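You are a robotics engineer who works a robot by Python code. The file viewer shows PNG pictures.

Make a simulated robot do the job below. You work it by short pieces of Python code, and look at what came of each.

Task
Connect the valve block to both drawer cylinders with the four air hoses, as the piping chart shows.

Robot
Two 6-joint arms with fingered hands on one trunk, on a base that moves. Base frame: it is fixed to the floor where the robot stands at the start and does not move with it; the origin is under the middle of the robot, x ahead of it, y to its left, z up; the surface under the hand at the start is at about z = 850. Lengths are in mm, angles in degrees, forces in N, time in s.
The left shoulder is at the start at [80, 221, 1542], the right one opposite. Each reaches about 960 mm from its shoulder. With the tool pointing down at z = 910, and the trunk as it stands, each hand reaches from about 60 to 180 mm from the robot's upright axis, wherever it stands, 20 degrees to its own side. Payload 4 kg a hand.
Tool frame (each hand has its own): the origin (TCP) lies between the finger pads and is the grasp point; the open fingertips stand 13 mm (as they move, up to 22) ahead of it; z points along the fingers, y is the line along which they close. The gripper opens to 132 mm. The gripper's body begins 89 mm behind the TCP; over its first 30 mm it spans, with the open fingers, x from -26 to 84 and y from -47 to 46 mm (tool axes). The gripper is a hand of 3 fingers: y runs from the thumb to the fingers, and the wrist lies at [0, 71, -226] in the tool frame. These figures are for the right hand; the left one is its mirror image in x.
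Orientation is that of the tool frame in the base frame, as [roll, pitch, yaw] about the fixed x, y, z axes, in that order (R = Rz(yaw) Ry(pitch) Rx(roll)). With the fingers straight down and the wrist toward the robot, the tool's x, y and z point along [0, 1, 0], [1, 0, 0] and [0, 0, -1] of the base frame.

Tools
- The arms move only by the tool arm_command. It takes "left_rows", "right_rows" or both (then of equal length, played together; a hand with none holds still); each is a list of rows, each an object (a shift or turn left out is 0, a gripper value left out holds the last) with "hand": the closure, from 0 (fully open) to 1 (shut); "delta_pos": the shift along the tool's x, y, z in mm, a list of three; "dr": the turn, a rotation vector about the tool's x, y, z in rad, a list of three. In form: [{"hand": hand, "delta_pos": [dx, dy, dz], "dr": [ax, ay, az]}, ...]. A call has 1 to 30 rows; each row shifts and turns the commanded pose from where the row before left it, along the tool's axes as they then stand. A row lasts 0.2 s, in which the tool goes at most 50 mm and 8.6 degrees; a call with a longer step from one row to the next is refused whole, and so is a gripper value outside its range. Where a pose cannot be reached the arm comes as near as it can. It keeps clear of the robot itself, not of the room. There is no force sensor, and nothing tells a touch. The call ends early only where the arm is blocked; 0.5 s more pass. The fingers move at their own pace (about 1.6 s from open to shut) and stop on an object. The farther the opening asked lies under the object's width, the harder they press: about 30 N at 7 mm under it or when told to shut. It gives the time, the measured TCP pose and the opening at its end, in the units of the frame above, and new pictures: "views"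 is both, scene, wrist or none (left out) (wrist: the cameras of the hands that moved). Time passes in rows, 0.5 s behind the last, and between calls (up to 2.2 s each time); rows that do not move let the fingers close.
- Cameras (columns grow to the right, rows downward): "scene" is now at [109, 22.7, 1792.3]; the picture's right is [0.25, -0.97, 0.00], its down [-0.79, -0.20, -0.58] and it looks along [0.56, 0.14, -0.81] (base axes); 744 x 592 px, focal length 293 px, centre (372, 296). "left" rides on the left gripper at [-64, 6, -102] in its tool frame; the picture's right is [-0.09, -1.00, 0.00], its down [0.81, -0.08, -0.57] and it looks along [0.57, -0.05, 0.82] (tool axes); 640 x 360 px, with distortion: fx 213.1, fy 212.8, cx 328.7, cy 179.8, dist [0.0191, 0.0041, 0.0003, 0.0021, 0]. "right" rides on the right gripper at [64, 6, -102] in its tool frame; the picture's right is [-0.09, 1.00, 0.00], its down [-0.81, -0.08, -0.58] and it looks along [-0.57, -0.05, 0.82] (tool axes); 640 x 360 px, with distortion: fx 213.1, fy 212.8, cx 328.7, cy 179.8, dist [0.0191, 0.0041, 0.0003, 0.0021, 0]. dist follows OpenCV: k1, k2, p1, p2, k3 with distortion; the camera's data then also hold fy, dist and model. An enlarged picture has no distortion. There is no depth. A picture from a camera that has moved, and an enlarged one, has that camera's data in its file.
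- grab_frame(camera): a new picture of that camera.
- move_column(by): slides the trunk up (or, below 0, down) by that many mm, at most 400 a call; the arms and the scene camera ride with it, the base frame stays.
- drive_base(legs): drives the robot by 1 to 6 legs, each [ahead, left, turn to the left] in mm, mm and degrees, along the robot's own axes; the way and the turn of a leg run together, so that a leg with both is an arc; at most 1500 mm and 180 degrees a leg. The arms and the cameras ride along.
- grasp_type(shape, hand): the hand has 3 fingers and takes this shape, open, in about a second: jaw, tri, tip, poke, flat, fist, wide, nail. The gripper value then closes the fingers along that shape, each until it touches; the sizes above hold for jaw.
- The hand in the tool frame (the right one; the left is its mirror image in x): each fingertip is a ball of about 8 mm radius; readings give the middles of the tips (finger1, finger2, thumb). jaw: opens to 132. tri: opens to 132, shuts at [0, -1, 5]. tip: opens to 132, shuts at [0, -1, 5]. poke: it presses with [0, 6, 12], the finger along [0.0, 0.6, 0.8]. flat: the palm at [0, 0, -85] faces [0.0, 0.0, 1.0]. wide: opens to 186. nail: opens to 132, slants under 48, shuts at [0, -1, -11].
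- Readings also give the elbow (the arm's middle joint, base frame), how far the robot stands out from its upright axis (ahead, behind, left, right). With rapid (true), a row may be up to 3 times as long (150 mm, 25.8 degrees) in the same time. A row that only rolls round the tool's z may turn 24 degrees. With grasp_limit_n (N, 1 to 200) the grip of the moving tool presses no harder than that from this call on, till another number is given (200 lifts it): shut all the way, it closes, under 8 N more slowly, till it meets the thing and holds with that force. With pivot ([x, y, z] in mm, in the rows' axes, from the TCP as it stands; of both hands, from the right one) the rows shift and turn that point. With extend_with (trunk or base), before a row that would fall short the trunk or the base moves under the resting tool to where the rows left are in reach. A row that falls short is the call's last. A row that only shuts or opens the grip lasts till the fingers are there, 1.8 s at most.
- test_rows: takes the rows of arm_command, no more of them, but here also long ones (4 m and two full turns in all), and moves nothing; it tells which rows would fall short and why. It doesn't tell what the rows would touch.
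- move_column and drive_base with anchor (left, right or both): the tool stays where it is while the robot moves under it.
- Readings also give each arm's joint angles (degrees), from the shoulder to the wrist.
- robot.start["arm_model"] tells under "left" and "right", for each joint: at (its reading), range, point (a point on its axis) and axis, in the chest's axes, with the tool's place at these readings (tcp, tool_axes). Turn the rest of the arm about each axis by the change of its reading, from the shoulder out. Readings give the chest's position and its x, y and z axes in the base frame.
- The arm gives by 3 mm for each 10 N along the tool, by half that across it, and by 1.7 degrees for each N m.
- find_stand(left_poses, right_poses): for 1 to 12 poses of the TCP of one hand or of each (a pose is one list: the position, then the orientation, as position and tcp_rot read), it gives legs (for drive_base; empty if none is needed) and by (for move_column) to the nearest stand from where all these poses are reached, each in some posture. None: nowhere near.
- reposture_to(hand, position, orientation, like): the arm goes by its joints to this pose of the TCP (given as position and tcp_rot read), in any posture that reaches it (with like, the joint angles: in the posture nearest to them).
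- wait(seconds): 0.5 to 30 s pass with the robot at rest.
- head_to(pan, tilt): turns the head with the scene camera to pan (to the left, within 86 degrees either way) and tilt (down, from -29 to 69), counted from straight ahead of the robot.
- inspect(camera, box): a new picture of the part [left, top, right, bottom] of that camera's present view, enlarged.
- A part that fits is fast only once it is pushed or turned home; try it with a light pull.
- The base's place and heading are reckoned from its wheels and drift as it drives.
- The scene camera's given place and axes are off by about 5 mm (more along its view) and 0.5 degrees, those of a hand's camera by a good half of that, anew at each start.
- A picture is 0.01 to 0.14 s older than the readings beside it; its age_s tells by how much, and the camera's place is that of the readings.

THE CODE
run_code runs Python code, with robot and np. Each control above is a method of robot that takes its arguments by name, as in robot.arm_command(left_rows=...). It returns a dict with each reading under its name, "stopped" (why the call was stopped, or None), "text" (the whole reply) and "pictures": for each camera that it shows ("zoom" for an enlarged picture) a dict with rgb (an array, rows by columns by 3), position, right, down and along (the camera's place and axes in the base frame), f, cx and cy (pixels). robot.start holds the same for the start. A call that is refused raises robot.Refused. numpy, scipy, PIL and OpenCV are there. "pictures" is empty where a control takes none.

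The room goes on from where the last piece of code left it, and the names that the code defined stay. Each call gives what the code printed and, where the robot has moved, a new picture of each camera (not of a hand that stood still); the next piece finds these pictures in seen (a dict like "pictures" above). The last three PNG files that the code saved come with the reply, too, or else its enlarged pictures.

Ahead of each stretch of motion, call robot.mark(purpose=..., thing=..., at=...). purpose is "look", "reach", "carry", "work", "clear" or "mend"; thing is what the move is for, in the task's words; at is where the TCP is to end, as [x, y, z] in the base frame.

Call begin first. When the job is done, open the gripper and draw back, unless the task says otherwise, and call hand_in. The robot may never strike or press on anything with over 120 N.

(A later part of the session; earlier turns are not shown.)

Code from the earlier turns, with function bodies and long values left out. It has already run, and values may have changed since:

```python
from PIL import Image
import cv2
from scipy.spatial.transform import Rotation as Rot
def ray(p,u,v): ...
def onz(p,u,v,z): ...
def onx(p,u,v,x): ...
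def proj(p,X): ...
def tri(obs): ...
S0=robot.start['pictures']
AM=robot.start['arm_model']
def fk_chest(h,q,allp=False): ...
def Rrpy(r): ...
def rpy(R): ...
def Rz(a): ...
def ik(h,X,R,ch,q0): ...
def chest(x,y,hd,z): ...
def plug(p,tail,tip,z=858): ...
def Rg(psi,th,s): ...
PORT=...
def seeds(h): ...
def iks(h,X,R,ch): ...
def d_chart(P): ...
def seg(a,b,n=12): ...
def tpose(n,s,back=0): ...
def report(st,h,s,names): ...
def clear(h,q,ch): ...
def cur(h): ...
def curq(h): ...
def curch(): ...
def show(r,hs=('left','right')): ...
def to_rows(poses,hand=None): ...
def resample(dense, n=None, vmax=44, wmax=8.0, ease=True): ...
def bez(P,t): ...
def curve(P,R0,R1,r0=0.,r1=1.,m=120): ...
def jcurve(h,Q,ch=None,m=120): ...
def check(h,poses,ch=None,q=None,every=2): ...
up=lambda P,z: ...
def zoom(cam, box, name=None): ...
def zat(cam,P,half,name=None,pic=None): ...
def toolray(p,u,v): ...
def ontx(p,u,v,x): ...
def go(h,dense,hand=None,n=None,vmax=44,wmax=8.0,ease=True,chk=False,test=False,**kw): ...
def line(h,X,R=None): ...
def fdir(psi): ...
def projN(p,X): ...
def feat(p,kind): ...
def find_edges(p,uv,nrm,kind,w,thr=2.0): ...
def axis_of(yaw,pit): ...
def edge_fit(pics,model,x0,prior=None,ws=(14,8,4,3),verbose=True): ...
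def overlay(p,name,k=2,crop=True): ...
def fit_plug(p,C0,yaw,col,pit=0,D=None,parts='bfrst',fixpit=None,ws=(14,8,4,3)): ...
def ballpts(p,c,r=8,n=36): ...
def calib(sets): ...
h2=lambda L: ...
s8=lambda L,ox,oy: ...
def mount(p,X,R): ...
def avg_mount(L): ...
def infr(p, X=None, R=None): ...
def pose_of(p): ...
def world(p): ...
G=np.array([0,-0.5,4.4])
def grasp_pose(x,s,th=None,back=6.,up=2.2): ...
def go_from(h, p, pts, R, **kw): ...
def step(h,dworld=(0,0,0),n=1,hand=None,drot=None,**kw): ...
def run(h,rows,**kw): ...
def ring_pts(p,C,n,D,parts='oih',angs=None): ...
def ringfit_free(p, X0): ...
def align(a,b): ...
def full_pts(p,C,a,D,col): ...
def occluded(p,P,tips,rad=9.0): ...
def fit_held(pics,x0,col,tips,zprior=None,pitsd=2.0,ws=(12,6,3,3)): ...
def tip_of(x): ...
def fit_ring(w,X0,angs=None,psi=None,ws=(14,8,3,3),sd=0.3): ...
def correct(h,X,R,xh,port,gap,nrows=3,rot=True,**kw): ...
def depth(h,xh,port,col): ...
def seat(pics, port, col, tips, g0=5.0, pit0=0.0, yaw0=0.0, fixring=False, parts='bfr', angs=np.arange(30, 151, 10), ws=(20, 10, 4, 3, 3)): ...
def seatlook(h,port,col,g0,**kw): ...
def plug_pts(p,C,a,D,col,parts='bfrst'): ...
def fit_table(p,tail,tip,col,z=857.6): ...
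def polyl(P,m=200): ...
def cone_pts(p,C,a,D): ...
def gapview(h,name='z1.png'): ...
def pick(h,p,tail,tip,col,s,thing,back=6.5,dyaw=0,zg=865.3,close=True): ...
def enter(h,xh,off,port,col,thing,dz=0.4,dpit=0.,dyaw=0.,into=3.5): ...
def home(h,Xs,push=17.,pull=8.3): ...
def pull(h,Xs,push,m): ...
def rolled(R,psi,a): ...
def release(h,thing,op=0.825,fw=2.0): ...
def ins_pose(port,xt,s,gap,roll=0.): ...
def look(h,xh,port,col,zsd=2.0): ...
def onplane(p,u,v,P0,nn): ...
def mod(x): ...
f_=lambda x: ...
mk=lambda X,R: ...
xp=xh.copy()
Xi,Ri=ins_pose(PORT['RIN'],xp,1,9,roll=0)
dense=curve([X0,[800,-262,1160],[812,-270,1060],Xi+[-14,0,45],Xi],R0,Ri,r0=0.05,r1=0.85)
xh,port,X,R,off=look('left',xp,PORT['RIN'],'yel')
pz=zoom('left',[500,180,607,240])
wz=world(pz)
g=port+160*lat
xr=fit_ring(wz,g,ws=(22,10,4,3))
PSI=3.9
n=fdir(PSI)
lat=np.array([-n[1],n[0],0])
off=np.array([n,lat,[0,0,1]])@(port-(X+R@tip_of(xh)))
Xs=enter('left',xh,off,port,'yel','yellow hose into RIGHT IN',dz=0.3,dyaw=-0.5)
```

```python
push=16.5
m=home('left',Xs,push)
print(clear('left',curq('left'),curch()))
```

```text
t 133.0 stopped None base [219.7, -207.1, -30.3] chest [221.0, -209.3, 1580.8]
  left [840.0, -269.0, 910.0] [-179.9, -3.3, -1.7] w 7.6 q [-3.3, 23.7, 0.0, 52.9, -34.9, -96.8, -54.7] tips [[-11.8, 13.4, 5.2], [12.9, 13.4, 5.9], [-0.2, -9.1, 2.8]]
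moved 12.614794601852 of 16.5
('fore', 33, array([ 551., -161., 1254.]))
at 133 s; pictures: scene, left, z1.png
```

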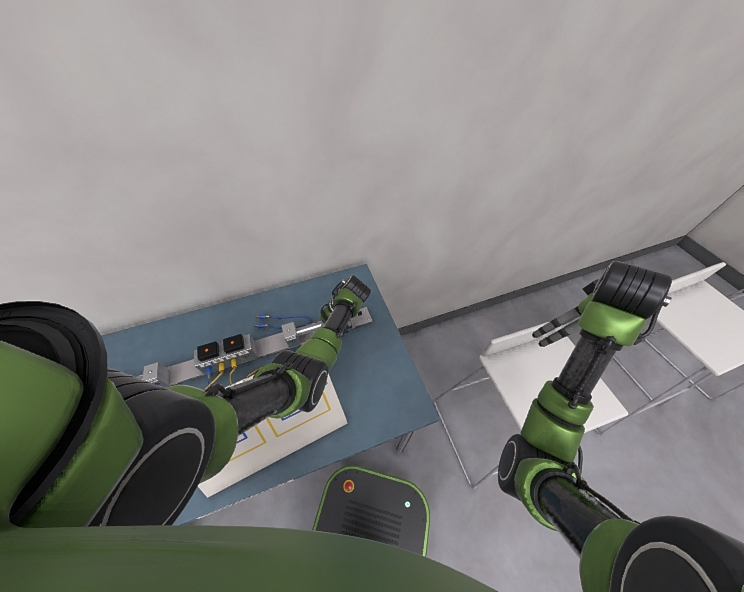

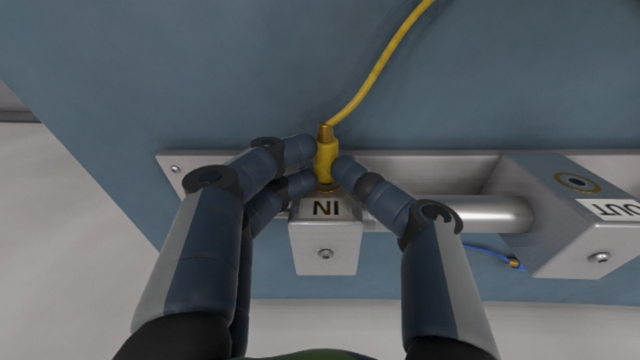

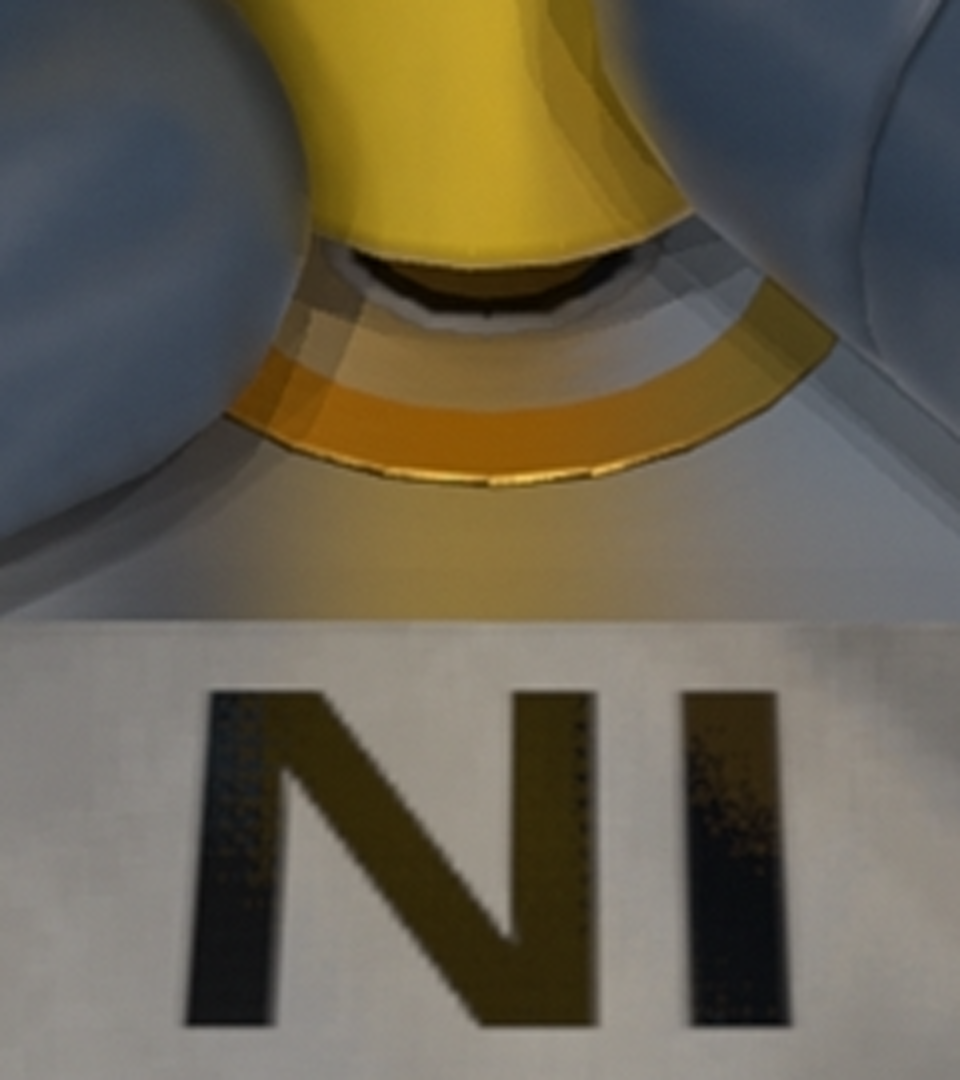

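```python
xs=seatlook('left',port,'yel',4.7)
```

```text
edges [22] of [26] med res 0.23
edges [18, 4] of [27, 27] med res 0.02
gap,yaw,pitch,dy,dz [ 2.81  0.41  3.74  0.13 -0.01] ring [ 854.92 -268.61  902.82] in tool [-2.45  0.63  8.33] TCP to face 13.861614258715328
at 133 s; pictures: z1.png, z2.png
```

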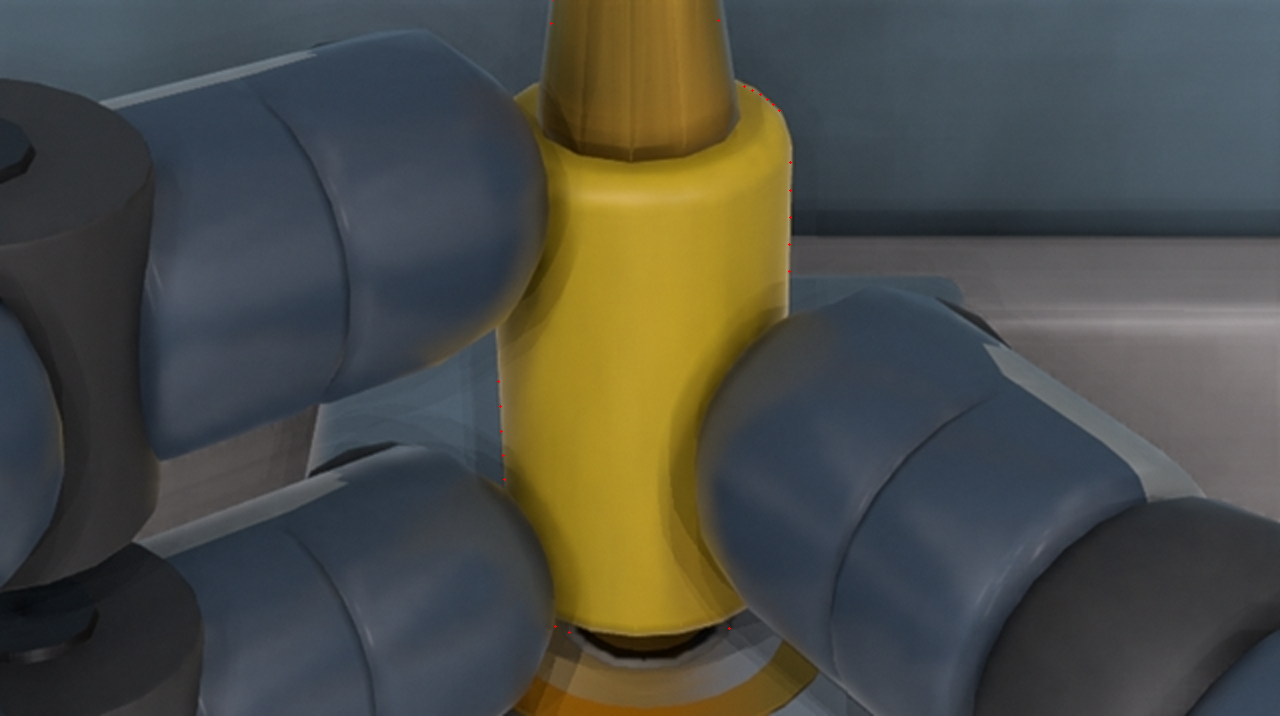

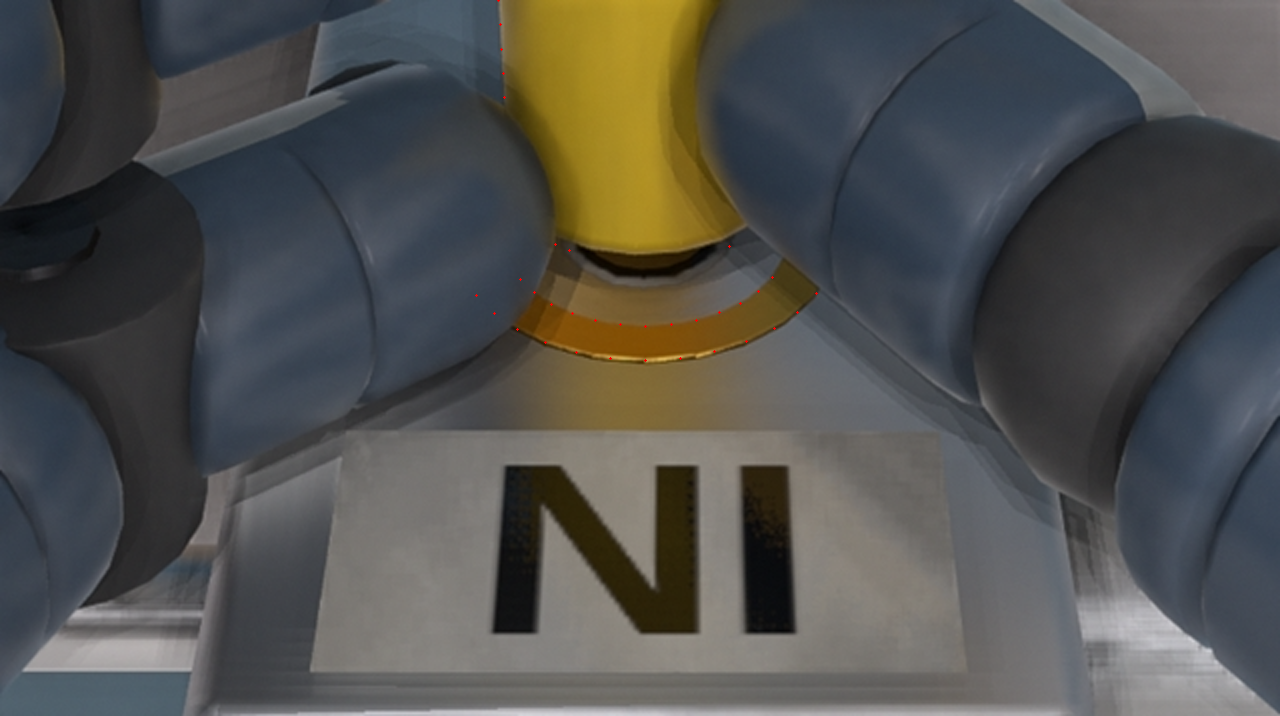

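```python
n=fdir(PSI);X,R=cur('left')
tgt=Xs+2.9*n+[0,0,-3.6]
robot.mark(purpose='mend',thing='yellow hose into RIGHT IN',at=tgt.tolist())
rows=step('left',-4.2*n,n=1)+step('left',hand=0.86)+step('left',-(16.5-4.2-2.9)*n+[0,0,-3.6],n=2)+step('left')
run('left',rows)
xs=seatlook('left',port,'yel',4.7)
```

```text
t 135.0 stopped None base [219.8, -207.1, -30.3] chest [223.7, -208.7, 1579.6]
  left [832.9, -269.7, 905.6] [-179.9, -3.8, -1.5] w 19.2 q [-4.1, 22.1, 0.0, 54.7, -34.9, -97.1, -53.7] tips [[-12.8, 18.0, 4.8], [11.3, 18.4, 4.8], [0.4, -18.4, 4.8]]
edges [26] of [26] med res 0.23
edges [51, 39] of [64, 64] med res 0.25
gap,yaw,pitch,dy,dz [ 2.76 -0.08  1.19  0.02 -1.04] ring [ 854.31 -268.27  902.61] in tool [ 5.3  -0.64  4.75] TCP to face 21.49188370932625
at 135 s; pictures: scene, left, z1.png, z2.png
```

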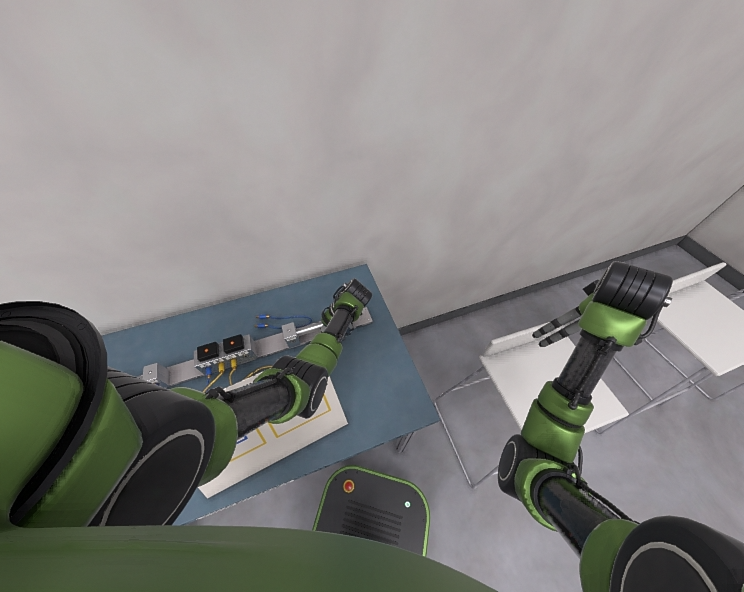

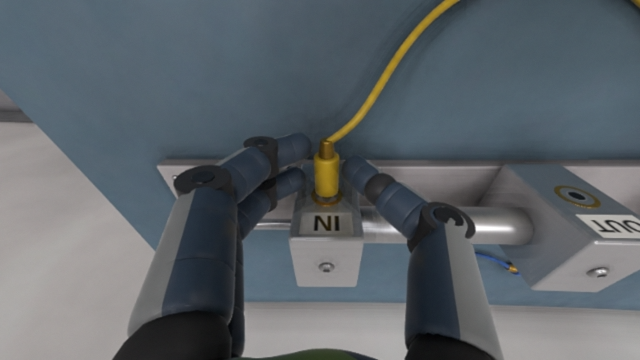

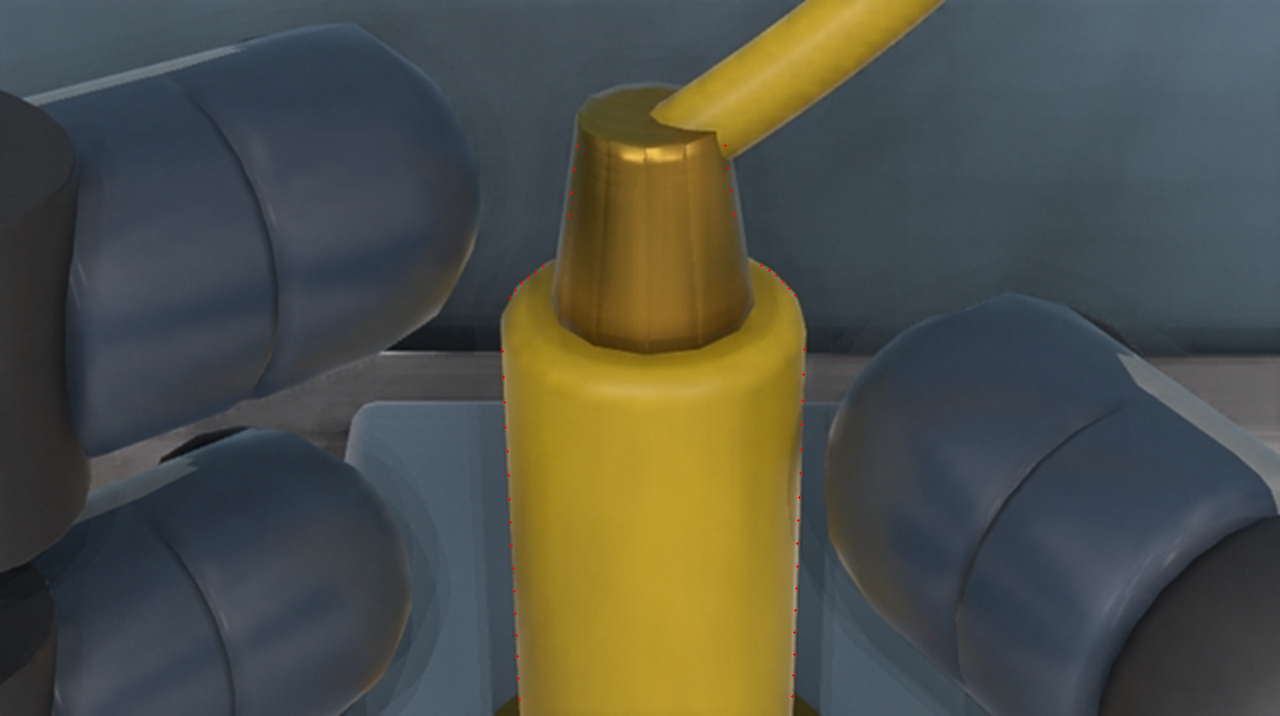

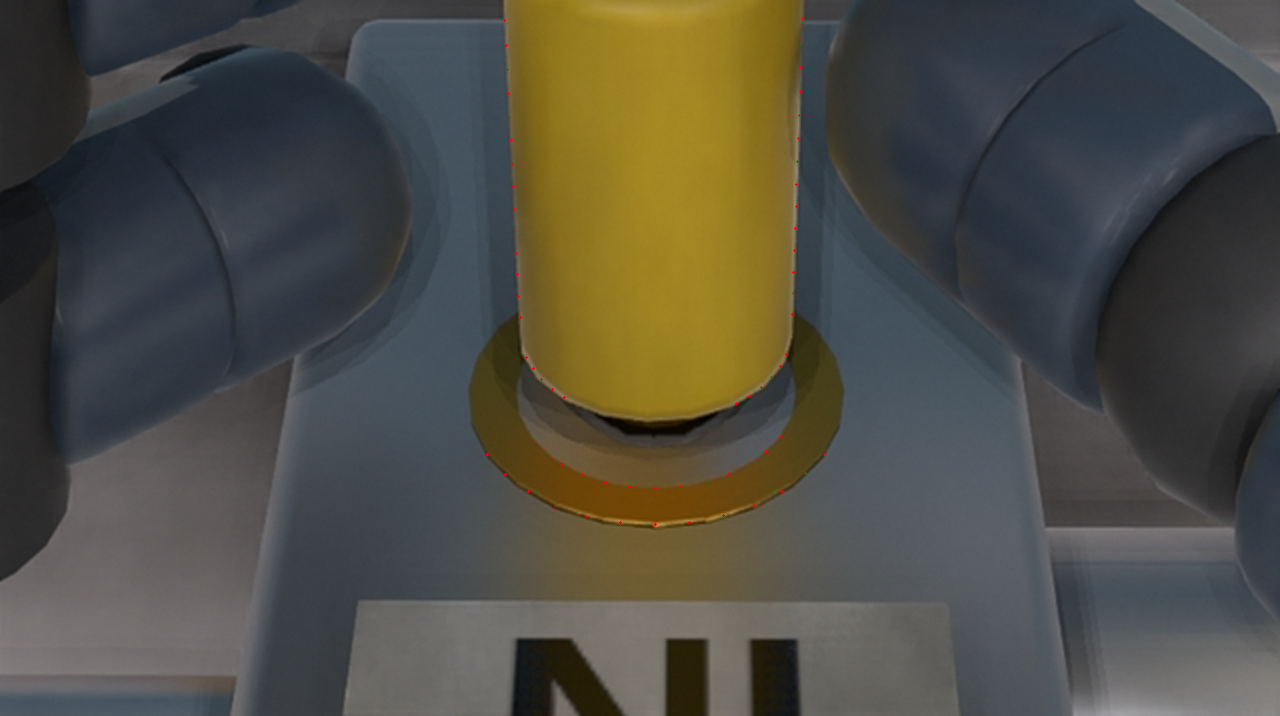

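```python
lat=np.array([-n[1],n[0],0])
run('left',step('left',-0.9*n+0.9*lat+[0,0,-0.4])+step('left',hand=1.0)+step('left'))
p=gapview('left','z2.png');Xs=pose_of(p)[0]
robot.mark(purpose='work',thing='yellow hose into RIGHT IN',at=(Xs+4*n).tolist())
push=10.
m=home('left',Xs,push)
```

```text
t 136.3 stopped None base [219.8, -207.1, -30.3] chest [223.9, -208.7, 1579.6]
  left [832.8, -269.1, 905.8] [-180.0, -3.7, -1.4] w 8.3 q [-4.1, 21.7, 0.0, 55.3, -34.8, -97.3, -53.8] tips [[-12.1, 11.9, 4.7], [12.2, 12.9, 5.0], [0.8, -10.9, 2.9]]
t 137.8 stopped None base [219.7, -207.1, -30.3] chest [221.6, -208.8, 1580.5]
  left [835.1, -267.8, 905.6] [-180.0, -3.2, -1.5] w 8.4 q [-3.5, 23.2, 0.0, 52.9, -34.8, -96.5, -54.2] tips [[-12.1, 11.9, 4.7], [12.2, 12.9, 5.0], [0.8, -10.9, 2.9]]
moved 3.747854565827953 of 10.0
at 138 s; pictures: scene, left, z2.png, z1.png
```

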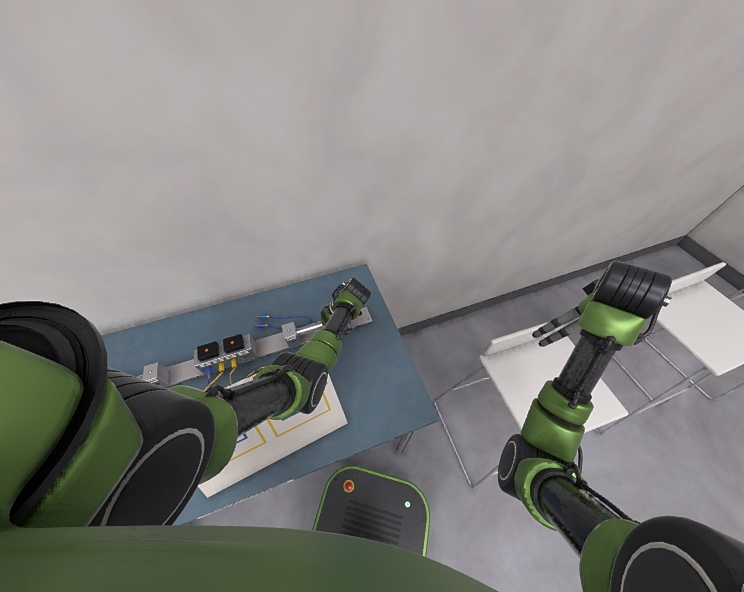

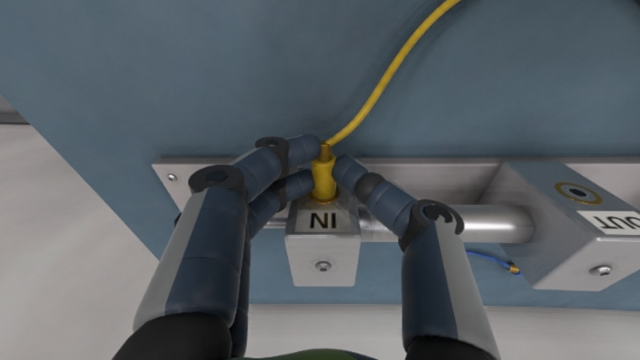

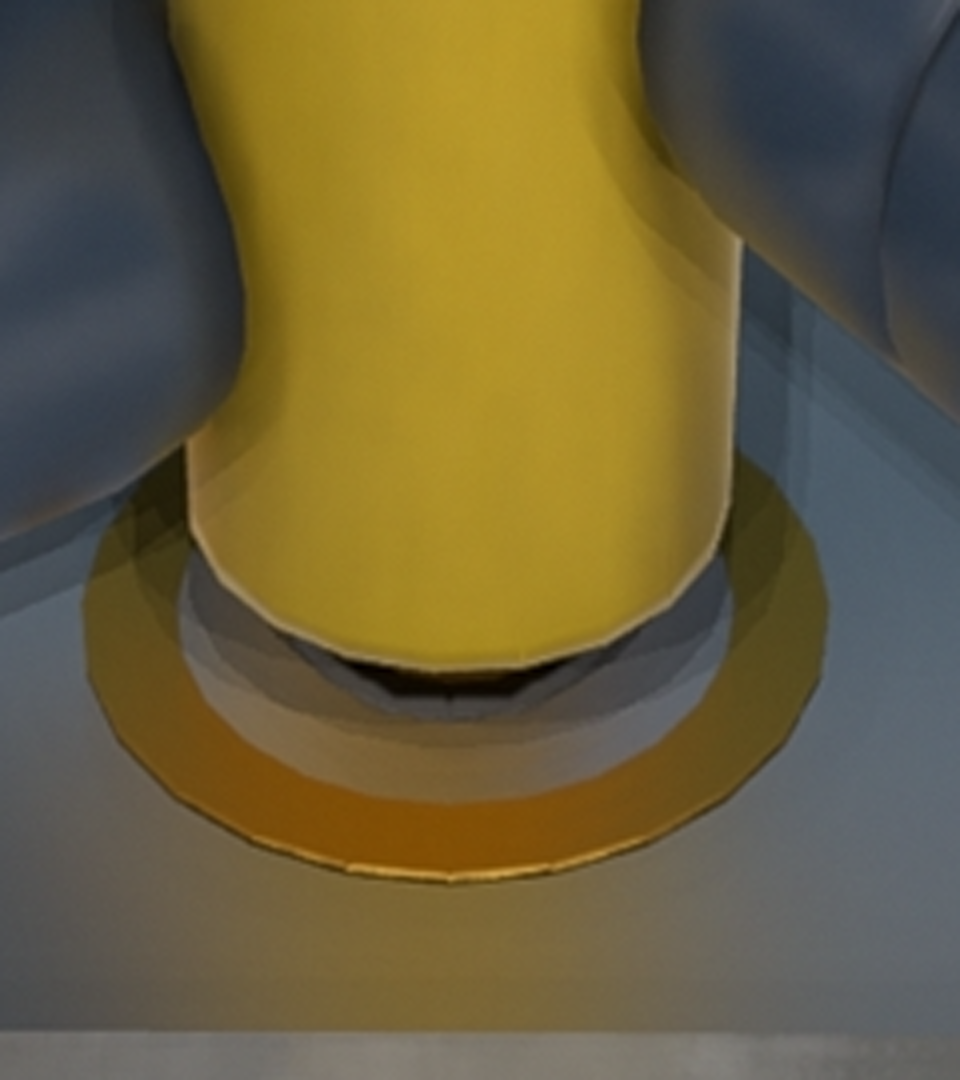

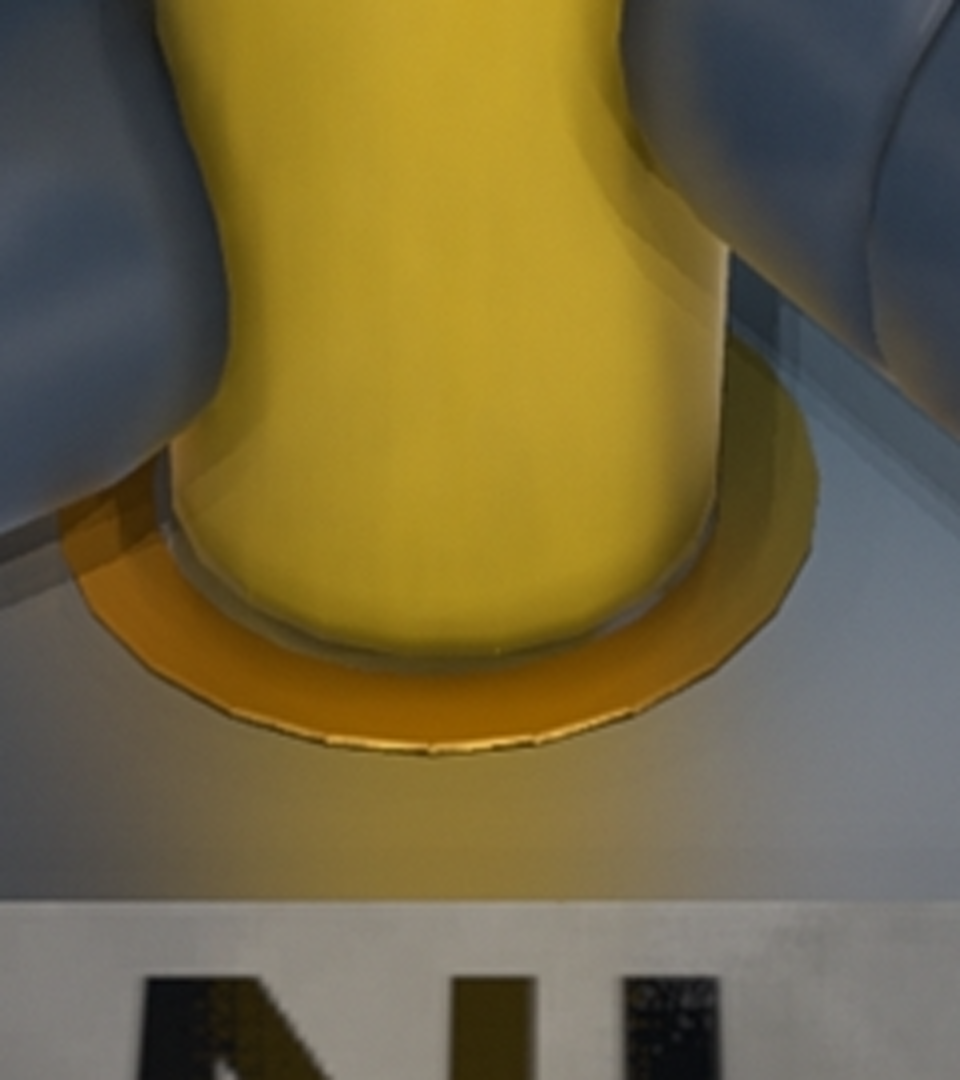

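```python
pull('left',Xs,push,m)
```

```text
t 138.8 stopped None base [220.1, -207.0, -30.3] chest [224.8, -208.2, 1579.4]
  left [835.5, -267.8, 905.1] [-179.8, -3.7, -1.4] w 8.4 q [-3.9, 22.3, 0.0, 54.5, -34.9, -97.0, -53.8] tips [[-12.1, 11.9, 4.7], [12.2, 12.9, 5.0], [0.8, -10.9, 2.9]]
now at 3.550975471513753 commanded 1.7478545658279536
at 139 s; pictures: scene, z1.png
```

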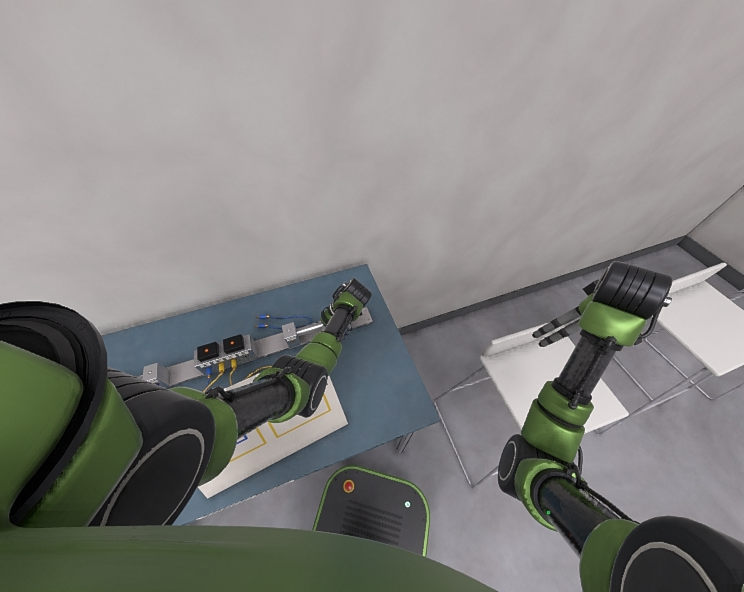

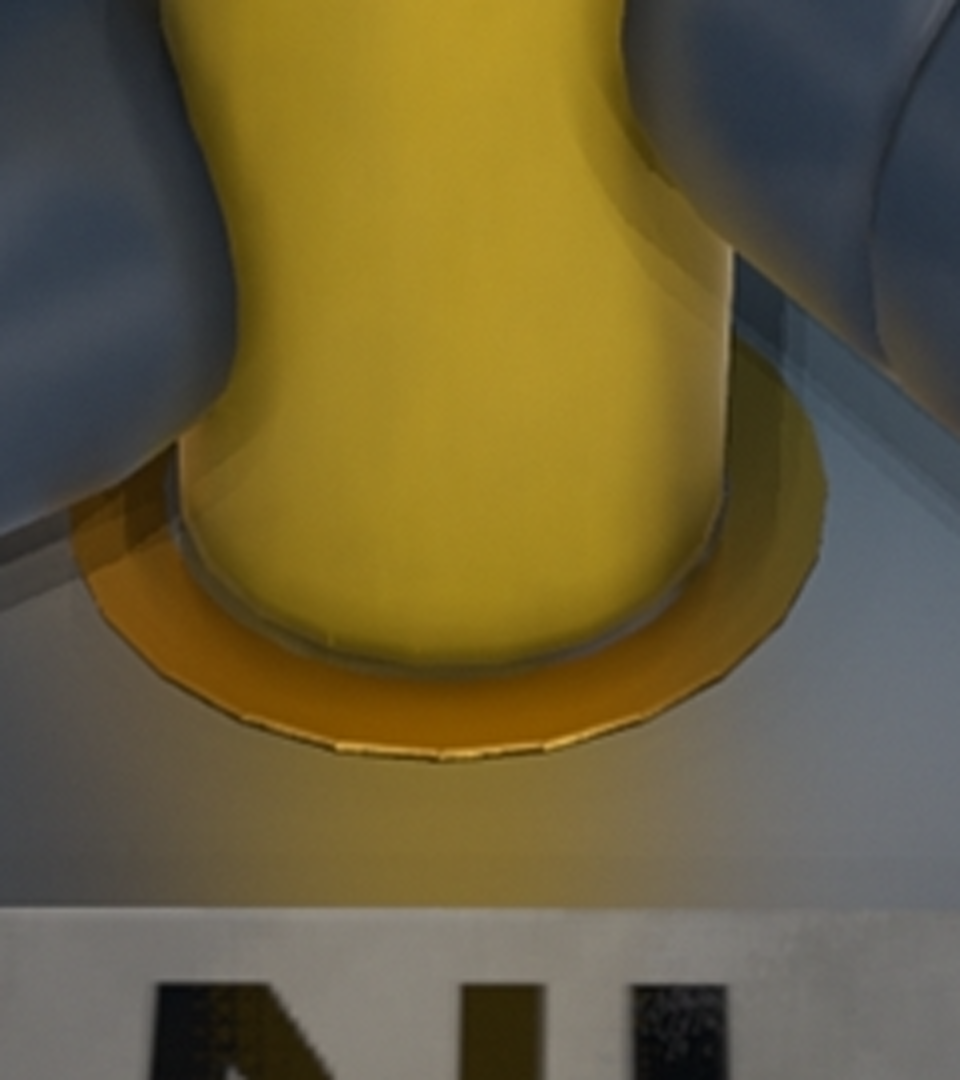

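```python
zs=zoom('scene',[235,295,335,375],'s.png')
print(AM['right']['range'],AM['left']['range'])
print(G)
```

```text
[[-107.0, 107.0], [-66.0, 124.0], [0.0, 0.0], [2.0, 147.0], [-164.0, 164.0], [-115.0, 115.0], [-172.0, 172.0]] [[-107.0, 107.0], [-66.0, 124.0], [0.0, 0.0], [2.0, 147.0], [-164.0, 164.0], [-115.0, 115.0], [-172.0, 172.0]]
[ 0.  -0.5  4.4]
at 139 s; pictures: s.png
```

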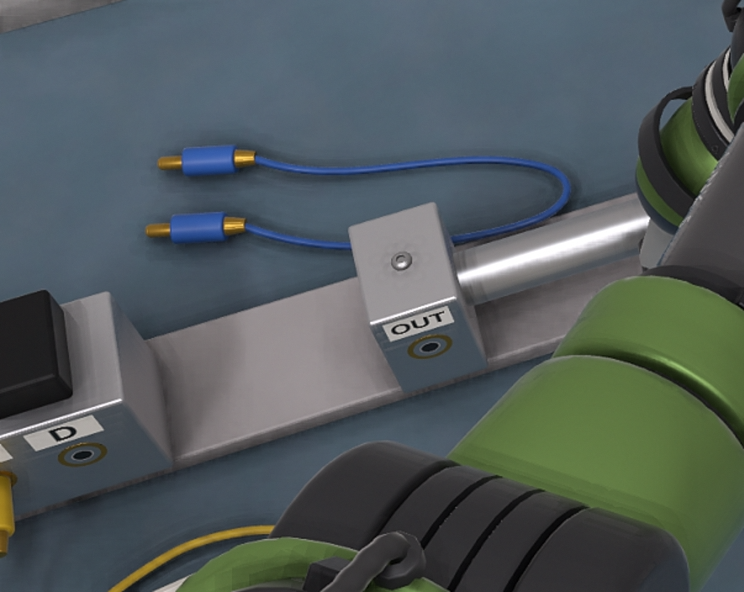

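```python
n=fdir(PSI);lat=np.array([-n[1],n[0],0])
PORT['D']=PORT['ROUT']+160*lat;PORT['D'][2]=902.2
sD=onz(zs,83,455,902);sR=onz(zs,430,347,902);print(sD,sR,PORT['D'],PORT['ROUT']);dsc=0.5*(PORT['D']+PORT['ROUT']-sD-sR);dsc[2]=0;print(dsc)
b3=plug(zs,(256,157),(158,164),859);b4=plug(zs,(246,225),(146,231),859);print(b3,b4)
B3=np.r_[b3[0]+dsc,b3[1],0];B4=np.r_[b4[0]+dsc,b4[1],0]
hose=[(256,157),(320,169),(400,167),(480,159),(540,166),(567,187),(550,215),(500,232),(455,241),(350,246),(290,238),(246,225)]
H=np.array([onz(zs,*a,854)+dsc for a in hose]);print(H.round(),np.linalg.norm(np.diff(H,axis=0),axis=1).sum())
print([(onz(zs,*a,z)+dsc).round() for a,z in [((108,293),935),((121,398),935),((175,470),861),((146,342),861),((350,227),935),((435,203),935)]])
xtR=np.array([-6.5,0,6.5,180,-4.])
for k,(Xx,Rr) in dict(b3=grasp_pose(B3,-1,back=6.5),b4=grasp_pose(B4,-1,back=6.5)).items(): print(k,Xx,Rot.from_matrix(Rr).as_euler('xyz',degrees=True), Rr.T@fdir(80))
```

```text
[839.44  55.5  902.  ] [ 851.21 -104.46  902.  ] [835.45  51.38 902.2 ] [ 846.33 -108.25  902.31]
[-4.44 -3.95  0.  ]
(array([1016.24,   -0.18,  859.  ]), np.float64(79.05758052875612), np.float64(50.72453803646486)) (array([976.18,   7.79, 859.  ]), np.float64(78.18440163669156), np.float64(50.77624814483576))
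[[1011.  -26.  854.]
 [ 994.  -58.  854.]
 [ 984.  -99.  854.]
 [ 977. -140.  854.]
 [ 964. -170.  854.]
 [ 948. -181.  854.]
 [ 933. -170.  854.]
 [ 930. -144.  854.]
 [ 931. -121.  854.]
 [ 943.  -69.  854.]
 [ 956.  -39.  854.]
 [ 970.  -18.  854.]] 351.5539898120827
[array([897.,  27., 935.]), array([840.,  24., 935.]), array([838.,  23., 861.]), array([911.,  33., 861.]), array([902., -84., 935.]), array([ 904., -125.,  935.])]
b3 [1010.02  -10.72  865.59] [-180.      4.   -100.94] [-1.    0.02  0.07]
b4 [969.86  -2.72 865.59] [ 180.      4.   -101.82] [-1.    0.03  0.07]
at 139 s; pictures: none, as the robot has not moved
```

```python
xtR=np.array([-6.0,0.5,6.5,185,4.])
def tposes(rollp=0,rolli=0):
    out={}
    for k,B in dict(b3=B3,b4=B4).items():
        Xx,Rr=grasp_pose(B,-1,back=6.5);out[k]=(Xx,rolled(Rr,B[3],rollp))
    for k in ['D','ROUT']:
        out[k+'0']=ins_pose(PORT[k],xtR,-1,12,rolli);out[k+'1']=ins_pose(PORT[k],xtR,-1,-20,rolli)
    return out
TP=tposes()
# arm geometry
x,r,P=fk_chest('right',curq('right'),True);print(np.round(P),np.linalg.norm(P[3]-P[1]),np.linalg.norm(P[5]-P[3]))
for k,(Xx,Rr) in TP.items(): print(k,Xx.round(),(Xx+Rr@[0,71,-226]).round())
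import itertools,time
def evalstand(bx,by,hd,z,TP,keys=None,h='right'):
    ch=chest(bx,by,hd,z);res={}
    for k in keys or TP:
        Xx,Rr=TP[k];sh=ch[0]+ch[1]@AM[h]['point'][0];wr=Xx+Rr@[0,71,-226]
        a=np.degrees(np.arctan2(wr[1]-sh[1],wr[0]-sh[0]))
        yaw=np.degrees(np.arctan2(-Rr[1,0],-Rr[0,0]))
        q,e=ik(h,Xx,Rr,ch,[a-hd,30,0,50,0,-85,np.clip(-90-(yaw-a),-170,170)])
        res[k]=(q,e,clear(h,q,ch))
    return res
for st in [(330,-380,40,1560),(300,-300,30,1545),(300,0,30,1545)]:
    print(st)
    for k,(q,e,c) in evalstand(*st,TP).items(): print(' ',k,q.round(),round(e,1),c)
```

```text
[[  74. -224.  104.]
 [  75. -224.   -0.]
 [ 106. -230. -108.]
 [ 214. -252. -349.]
 [ 311. -273. -290.]
 [ 457. -305. -112.]
 [ 493. -333. -164.]] 376.8519735917539 344.12344673011694
b3 [1010.  -11.  866.] [ 937.  -13. 1091.]
b4 [970.  -3. 866.] [ 897.   -4. 1091.]
D0 [791.  47. 908.] [ 764.  115. 1134.]
D1 [823.  49. 908.] [ 796.  117. 1134.]
ROUT0 [ 802. -112.  908.] [ 775.  -45. 1134.]
ROUT1 [ 834. -110.  908.] [ 807.  -42. 1134.]
(330, -380, 40, 1560)
  b3 [ -9.  46.   0.  12. -54. -37. -79.] 54.1 ('fore', 97, array([ 725., -275., 1326.]))
  b4 [-13.  45.   0.  12. -53. -41. -77.] 42.2 ('fore', 83, array([ 709., -265., 1323.]))
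  D0 [-29.  50.   0.  12. -21. -88. -23.] 41.6 ('wr', 49, array([ 644., -207., 1349.]))
  D1 [-26.  50.   0.  12. -23. -86. -25.] 49.8 ('wr', 72, array([ 657., -211., 1350.]))
  ROUT0 [ -22.   23.    0.   56.  -27. -110.  -38.] 0.0 ('fore', 3, array([ 619., -336., 1231.]))
  ROUT1 [ -19.   27.    0.   50.  -28. -106.  -40.] 0.0 ('fore', 17, array([ 639., -321., 1245.]))
(300, -300, 30, 1545)
  b3 [-13.  47.   0.  12. -53. -35. -86.] 48.7 ('fore', 82, array([ 698., -247., 1317.]))
  b4 [-16.  46.   0.  12. -52. -39. -84.] 34.0 ('fore', 70, array([ 684., -236., 1314.]))
  D0 [-33.  50.   0.  12. -25. -90. -28.] 23.9 ('fore', 52, array([ 621., -172., 1337.]))
  D1 [-31.  51.   0.  12. -26. -87. -30.] 33.7 ('fore', 67, array([ 634., -177., 1339.]))
  ROUT0 [ -24.   20.    0.   63.  -32. -109.  -47.] 0.0 ('fore', -10, array([ 577., -316., 1207.]))
  ROUT1 [ -21.   25.    0.   57.  -32. -106.  -49.] 0.0 ('fore', 0, array([ 598., -302., 1220.]))
(300, 0, 30, 1545)
  b3 [  13.   18.    0.   59.  -22.  -42. -139.] 0.0 ('el', 9, array([ 625., -107., 1201.]))
  b4 [  11.   12.    0.   69.  -24.  -46. -136.] 0.0 ('fore', -23, array([ 585., -113., 1186.]))
  D0 [ -13.    1.    0.   88.  -36. -108.  -61.] 0.0 ('fore', -26, array([ 514., -118., 1171.]))
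  D1 [ -10.    5.    0.   84.  -37. -106.  -62.] 0.0 ('fore', -23, array([ 535., -103., 1176.]))
  ROUT0 [ 10. -10.   0. 100. -40. -94. -79.] 0.0 ('fore', -26, array([ 453., -160., 1169.]))
  ROUT1 [ 12.  -5.   0.  96. -40. -93. -81.] 0.0 ('fore', -27, array([ 482., -149., 1168.]))
at 139 s; pictures: none, as the robot has not moved
```

```python
def evalsh(sx,sy,z,TP,keys=None,h='right',hd=20):
    o=Rz(hd)@(np.array(AM[h]['point'][0])+[4,3.6,0]);return evalstand(sx-o[0],sy-o[1],hd,z,TP,keys,h)
def score(res):
    s=[]
    for k,(q,e,c) in res.items():
        s.append(-99 if e>0.5 else min(c[1],(q[3]-14)*3,(114-abs(q[5]))*6,(171-abs(q[6]))*6))
    return s
t0=time.time();GR={}
xs_=np.arange(200,561,40);ys_=np.arange(-500,301,80)
for z in (1545,1583):
    print('z',z,'cols y',ys_)
    for sx in xs_:
        row=[]
        for sy in ys_:
            s=score(evalsh(sx,sy,z,TP,['b3','b4','D0','D1','ROUT0','ROUT1']));GR[sx,sy,z]=s
            row.append('%3d,%3d,%3d,%3d'%(s[0],s[1],min(s[2:4]),min(s[4:6])))
        print(sx,' | '.join(row).replace('-99','  .'))
print(time.time()-t0)
```

```text
z 1545 cols y [-500 -420 -340 -260 -180 -100  -20   60  140  220  300]
200   .,  .,  .,  . |   .,  .,  .,  . |   .,  .,  .,  . |   .,  .,  .,  . |   .,  .,  .,  . |   .,  .,  .,  . |   .,  .,  .,  . |   .,  .,  .,  . |   .,  .,  .,  . |   .,  .,  .,  . |   .,  .,  .,  .
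240   .,  .,  .,  . |   .,  .,  .,  . |   .,  .,  .,  . |   .,  .,  .,  . |   .,  .,  ., -2 |   .,  .,  ., -7 |   .,  ., -2, -7 |   .,  ., -6, -3 |   .,  ., -6,  . |   .,  ., -2,  . |   .,  .,  7,  .
280   .,  .,  .,  . |   .,  .,  .,  . |   .,  .,  .,  . |   .,  .,  ., -6 |   .,  .,  .,-12 |   .,  ., -5,-15 |   .,  .,-12,-15 |   .,  .,-15,-13 |   .,  .,-15, -6 |   .,  .,-12,  7 |   .,  ., -5,  .
320   .,  .,  .,  . |   .,  .,  .,  . |   .,  .,  ., -4 |   .,  .,  .,-14 |   .,  ., -3,-19 |   .,  .,-14,-21 |   .,  .,-19,-20 |   .,  .,-21,-19 |   .,  .,-21,-14 |   .,  .,-20, -4 |   .,  .,-14,  .
360   .,  .,  .,  . |   .,  .,  .,  3 |   .,  .,  .,-12 |   .,  .,  5,-19 |   .,  .,-11,-23 |   ., 26,-19,-24 |   ., 18,-24,-24 |   .,  .,-25,-23 |   .,  .,-25,-20 |   .,  .,-24,-12 |   .,  .,-20,  4
400   .,  .,  .,  . |   .,  .,  ., -5 |   .,  .,  .,-18 |   .,  8, -4,-23 |   .,  9,-17,-25 |  46, -4,-23,-26 |  42, -7,-26,-26 |   .,  .,-27,-26 |   .,  .,-27,-24 |   .,  .,-26,-18 |   .,  .,-25, -4
440   .,  .,  ., 10 |   .,  .,  .,-12 |   .,  ., 14,-21 |  28, 11,-10,-26 |  31,-10,-21,-26 |  21,-19,-26,-27 |  15,-20,-27,-27 |   .,  .,-27,-26 |   .,  .,-28,-26 |   .,  .,-27,-22 |   .,  .,-27,-11
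480   .,  .,  .,  2 |   .,  .,  .,-16 |   ., 29,  5,-24 |  27, -3,-15,-27 |  11,-20,-25,-27 |   5,-28,-27,-27 |   0,-26,-28,-27 |   .,  .,-26,-27 |   .,  .,-27,-27 |   .,  .,-27,-25 |   .,  .,-27,-16
520   .,  .,  ., -3 |   .,  .,  .,-19 |  35, 15,  0,-26 |   5, -8,-19,-27 |  -1,-24,-27,-27 |  -2,-31,-28,-26 |  -7,-29,-27,-25 |   .,  .,-24,-27 |   .,  .,-25,-27 |   .,  .,-26,-27 |   .,  .,-19,-16
560   .,  .,  ., -6 |  29, 47, 34,  . |  11,  5,  .,-27 |  -9, -7,  .,-27 |  -9,-23,  .,-25 |  -7,-31,-27,-23 | -11,-29,-24,-22 |   .,  .,-21,-24 |   .,  .,-20,-27 |   .,  .,-22,-27 |   .,  ., -4,-21
z 1583 cols y [-500 -420 -340 -260 -180 -100  -20   60  140  220  300]
200   .,  .,  .,  . |   .,  .,  .,  . |   .,  .,  .,  . |   .,  .,  .,  . |   .,  .,  .,  . |   .,  .,  .,  . |   .,  .,  .,  . |   .,  .,  .,  . |   .,  .,  .,  . |   .,  .,  .,  . |   .,  .,  .,  .
240   .,  .,  .,  . |   .,  .,  .,  . |   .,  .,  .,  . |   .,  .,  .,  . |   .,  .,  .,  . |   .,  .,  .,  . |   .,  .,  .,  . |   .,  ., 12,  . |   .,  ., 12,  . |   .,  .,  .,  . |   .,  .,  .,  .
280   .,  .,  .,  . |   .,  .,  .,  . |   .,  .,  .,  . |   .,  .,  .,  . |   .,  .,  .,  2 |   .,  ., 14,  0 |   .,  .,  4,  0 |   .,  .,  1,  2 |   .,  .,  1, 12 |   .,  .,  5,  . |   .,  ., 15,  .
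320   .,  .,  .,  . |   .,  .,  .,  . |   .,  .,  .,  . |   .,  .,  .,  0 |   .,  ., 17, -5 |   .,  .,  3, -7 |   .,  ., -3, -7 |   .,  ., -5, -4 |   .,  ., -5,  1 |   .,  ., -2, 15 |   .,  .,  5,  .
360   .,  .,  .,  . |   .,  .,  .,  . |   .,  .,  .,  3 |   .,  .,  ., -5 |   .,  .,  6,-10 |   .,  ., -3,-11 |   .,  ., -8,-11 |   .,  .,-10, -9 |   .,  ., -9, -4 |   .,  ., -7,  6 |   .,  ., -1,  5
400   .,  .,  .,  . |   .,  .,  ., 13 |   .,  .,  ., -2 |   .,  ., 17, -9 |   ., -5,  0,-13 |   ., 37, -7,-14 |   ., 31,-11,-13 |   .,  .,-12,-12 |   .,  .,-12, -8 |   .,  .,-10,  0 |   .,  ., -5, 18
440   .,  .,  .,  . |   .,  .,  .,  5 |   .,  .,  ., -6 |   ., 20, 10,-12 |  17, 25, -4,-14 |  57, 12, -9,-15 |  53,  9,-12,-14 |   .,  .,-12,-13 |   .,  .,-12,-10 |   .,  .,-10, -2 |   .,  ., -7, 12
480   .,  .,  ., 17 |   .,  .,  .,  1 |   .,  ., 31, -9 |  35, 30,  5,-13 |  46,  8, -6,-14 |  34,  0,-11,-14 |  35, -1,-12,-13 |   .,  .,-11,-12 |   .,  .,-10,-10 |   .,  ., -9, -4 |   .,  ., -7,  9
520   .,  .,  ., 18 |   .,  .,  ., -1 |   ., 51, 25,-10 |  49, 16,  2,-13 |  32,  0, -7,-13 |  24, -7,-10,-12 |  22, -7,-10,-11 |   .,  ., -9,-10 |   .,  ., -7, -9 |   .,  ., -6, -4 |   .,  ., -2,  8
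560   .,  .,  ., 15 |   .,  .,  ., -3 |  63, 37, 22,-10 |  29, 11,  1,-12 |  20, -4, -7,-10 |  18,-11, -9, -9 |  14,-10, -7, -7 |   .,  ., -4, -7 |   .,  ., -3, -6 |   .,  ., -1, -2 |   .,  .,  8, 12
149.25147080421448
at 139 s; pictures: none, as the robot has not moved
```

```python
t0=time.time()
for (sx,sy,z) in [(455,-180,1583),(480,-260,1583),(500,-300,1583),(520,-360,1575)]:
    s=score(evalsh(sx,sy,z,TP,['b3','b4']));print((sx,sy,z),'picks',s)
    for roll in (-40,-20,0,17,35,50,65):
        T=tposes(0,roll);res=evalsh(sx,sy,z,T,['D0','D1','ROUT0','ROUT1']);s=score(res)
        print('   roll',roll,np.round(s),res['D0'][0].round(),res['D0'][2][0],res['ROUT0'][0].round(),res['ROUT0'][2][0])
print(time.time()-t0)
```

```text
(455, -180, 1583) picks [np.float64(57.002714111494335), 18]
   roll -40 [-99 -99 -41 -21] [ -35.   38.    0.   12.  -50. -110.  -36.] fore [ -21.   13.    0.   49.  -66. -111.  -55.] fore
   roll -20 [ -2  19 -33 -23] [ -31.   20.    0.   50.  -46. -111.  -49.] fore [ -14.    2.    0.   75.  -55. -102.  -65.] fore
   roll 0 [ -4   3 -14 -10] [ -24.    8.    0.   74.  -35. -102.  -55.] fore [ -3.  -4.   0.  88. -40. -91. -73.] fore
   roll 17 [-5  0 -9 -6] [-15.   1.   0.  84. -23. -92. -60.] fore [  9.  -7.   0.  93. -24. -83. -83.] fore
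   roll 35 [-15 -11 -18 -14] [ -5.  -3.   0.  87.  -7. -79. -69.] fore [ 22.  -7.   0.  90.  -4. -77. -97.] fore
   roll 50 [-35 -28 -18 -21] [  4.  -5.   0.  83.   9. -71. -81.] fore [  32.   -4.    0.   83.   12.  -76. -109.] fore
   roll 65 [-37 -40   5   1] [ 12.  -3.   0.  75.  27. -65. -96.] fore [  39.    1.    0.   70.   26.  -77. -120.] fore
(480, -260, 1583) picks [np.float64(35.592433649863914), 30]
   roll -40 [-99 -99 -99 -99] [ -42.   41.    0.   12.  -44. -110.  -33.] fore [ -30.   25.    0.   30.  -56. -115.  -44.] fore
   roll -20 [ 22. -99. -27. -15.] [ -38.   37.    0.   21.  -38. -106.  -35.] fore [ -25.    7.    0.   68.  -50. -110.  -57.] fore
   roll 0 [  5  17 -13  -8] [ -33.   16.    0.   63.  -31. -105.  -46.] fore [-16.  -2.   0.  85. -37. -99. -63.] fore
   roll 17 [-1  5 -8 -6] [-26.   7.   0.  77. -21. -95. -50.] fore [ -6.  -7.   0.  92. -24. -88. -70.] fore
   roll 35 [-14  -9 -17 -13] [-18.  -0.   0.  83.  -8. -81. -56.] fore [  7.  -9.   0.  93.  -6. -78. -82.] fore
   roll 50 [-34 -27   4   4] [-10.  -4.   0.  82.   7. -69. -66.] fore [ 18.  -9.   0.  88.  11. -73. -95.] fore
   roll 65 [-39 -41  32  30] [ -3.  -4.   0.  75.  25. -59. -82.] fore [  26.   -6.    0.   77.   27.  -72. -109.] fore
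(500, -300, 1583) picks [np.float64(24.47892013550705), 38]
   roll -40 [-99. -99.  -6. -99.] [ -45.   42.    0.   12.  -40. -110.  -31.] fore [ -36.   35.    0.   12.  -49. -113.  -34.] fore
   roll -20 [-99 -99 -22  -9] [ -42.   43.    0.   12.  -34. -103.  -29.] fore [ -31.   10.    0.   65.  -47. -114.  -52.] fore
   roll 0 [ 13  28 -12  -7] [ -38.   20.    0.   57.  -29. -106.  -41.] fore [ -23.   -0.    0.   84.  -35. -103.  -57.] fore
   roll 17 [ 1  9 -8 -5] [-32.  10.   0.  74. -20. -96. -44.] fore [-13.  -7.   0.  92. -23. -92. -63.] fore
   roll 35 [-13  -6 -11  -5] [-25.   2.   0.  81.  -8. -81. -50.] fore [ -1. -11.   0.  94.  -7. -79. -73.] fore
   roll 50 [-33 -25  17  19] [-17.  -3.   0.  81.   5. -68. -59.] fore [ 10. -11.   0.  90.  10. -71. -87.] fore
   roll 65 [-41 -38  47  47] [-10.  -4.   0.  75.  23. -56. -74.] fore [  19.   -9.    0.   80.   27.  -68. -102.] fore
(520, -360, 1575) picks [-99, 55]
   roll -40 [-99 -99 -99 -99] [ -49.   45.    0.   12.  -37. -110.  -29.] fore [ -41.   37.    0.   12.  -44. -115.  -32.] fore
   roll -20 [-99. -99. -99.  -1.] [ -46.   45.    0.   12.  -31. -103.  -27.] fore [ -37.   16.    0.   57.  -43. -115.  -47.] fore
   roll 0 [ 28  51 -12  -6] [ -43.   29.    0.   44.  -26. -105.  -34.] fore [ -31.    4.    0.   80.  -33. -108.  -50.] fore
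   roll 17 [  6  16 -10  -7] [-38.  16.   0.  66. -18. -97. -38.] fore [-23.  -3.   0.  90. -22. -96. -54.] fore
   roll 35 [-12  -5   1  11] [-32.   6.   0.  77.  -8. -83. -42.] fore [-13.  -9.   0.  94.  -7. -82. -62.] fore
   roll 50 [-33 -25  34  41] [-27.   1.   0.  79.   3. -68. -49.] fore [ -3. -12.   0.  92.   8. -71. -74.] fore
   roll 65 [-31 -22  69  72] [-21.  -1.   0.  74.  20. -54. -62.] fore [  7. -11.   0.  84.  26. -64. -90.] fore
9.900410413742065
at 139 s; pictures: none, as the robot has not moved
```

```python
zb=zoom('scene',[280,380,500,555],'s.png')
print(S0.keys())
ims=[S0[k]['rgb'] for k in ('left','right')]
Image.fromarray(cv2.resize(np.vstack(ims),None,fx=1.6,fy=1.6)).save('l.png')
Image.fromarray(cv2.resize(S0['scene']['rgb'],None,fx=1.6,fy=1.6)).save('c.png')
print(robot.start['text'])
```

```text
dict_keys(['scene', 'right', 'left'])
time_s: 0.0
left_position: [407.2, 799.4, 1175.9]
left_tcp_rot: [-179.9, 0.1, 90.0]
left_gripper_width: 131.9
left_shape: jaw
left_fingertips: [[-12.2, 74.5, 5.0], [11.3, 74.1, 4.6], [0.0, -75.6, 3.8]]
left_joint angles: [55.7, 63.5, 0.0, 32.3, -36.1, -115.9, -66.1]
left_elbow: [277.3, 509.6, 1409.0]
right_position: [681.5, -58.6, 1106.8]
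right_tcp_rot: [-179.7, 0.1, 90.0]
right_gripper_width: 132.1
right_shape: jaw
right_fingertips: [[11.8, 74.3, 4.5], [-11.9, 74.7, 5.1], [0.5, -75.3, 4.2]]
right_joint angles: [-13.4, 72.8, 0.0, 0.8, 9.3, -112.6, 13.9]
right_elbow: [437.6, -137.6, 1467.3]
trunk travel left (down, up): [-794.0, 46.0]
robot x, y, heading: [1.7, -1.7, 0.2]
stands out: [814.0, 290.0, 853.0, 304.0]
chest position: [5.7, 1.9, 1541.7]
chest axes: [[1.0, 0.0, -0.0035], [0.0, 1.0, -0.0022], [0.0035, 0.0022, 1.0]]
head pan, tilt: [14.5, 54.1]
at 139 s; pictures: s.png, l.png, c.png
```

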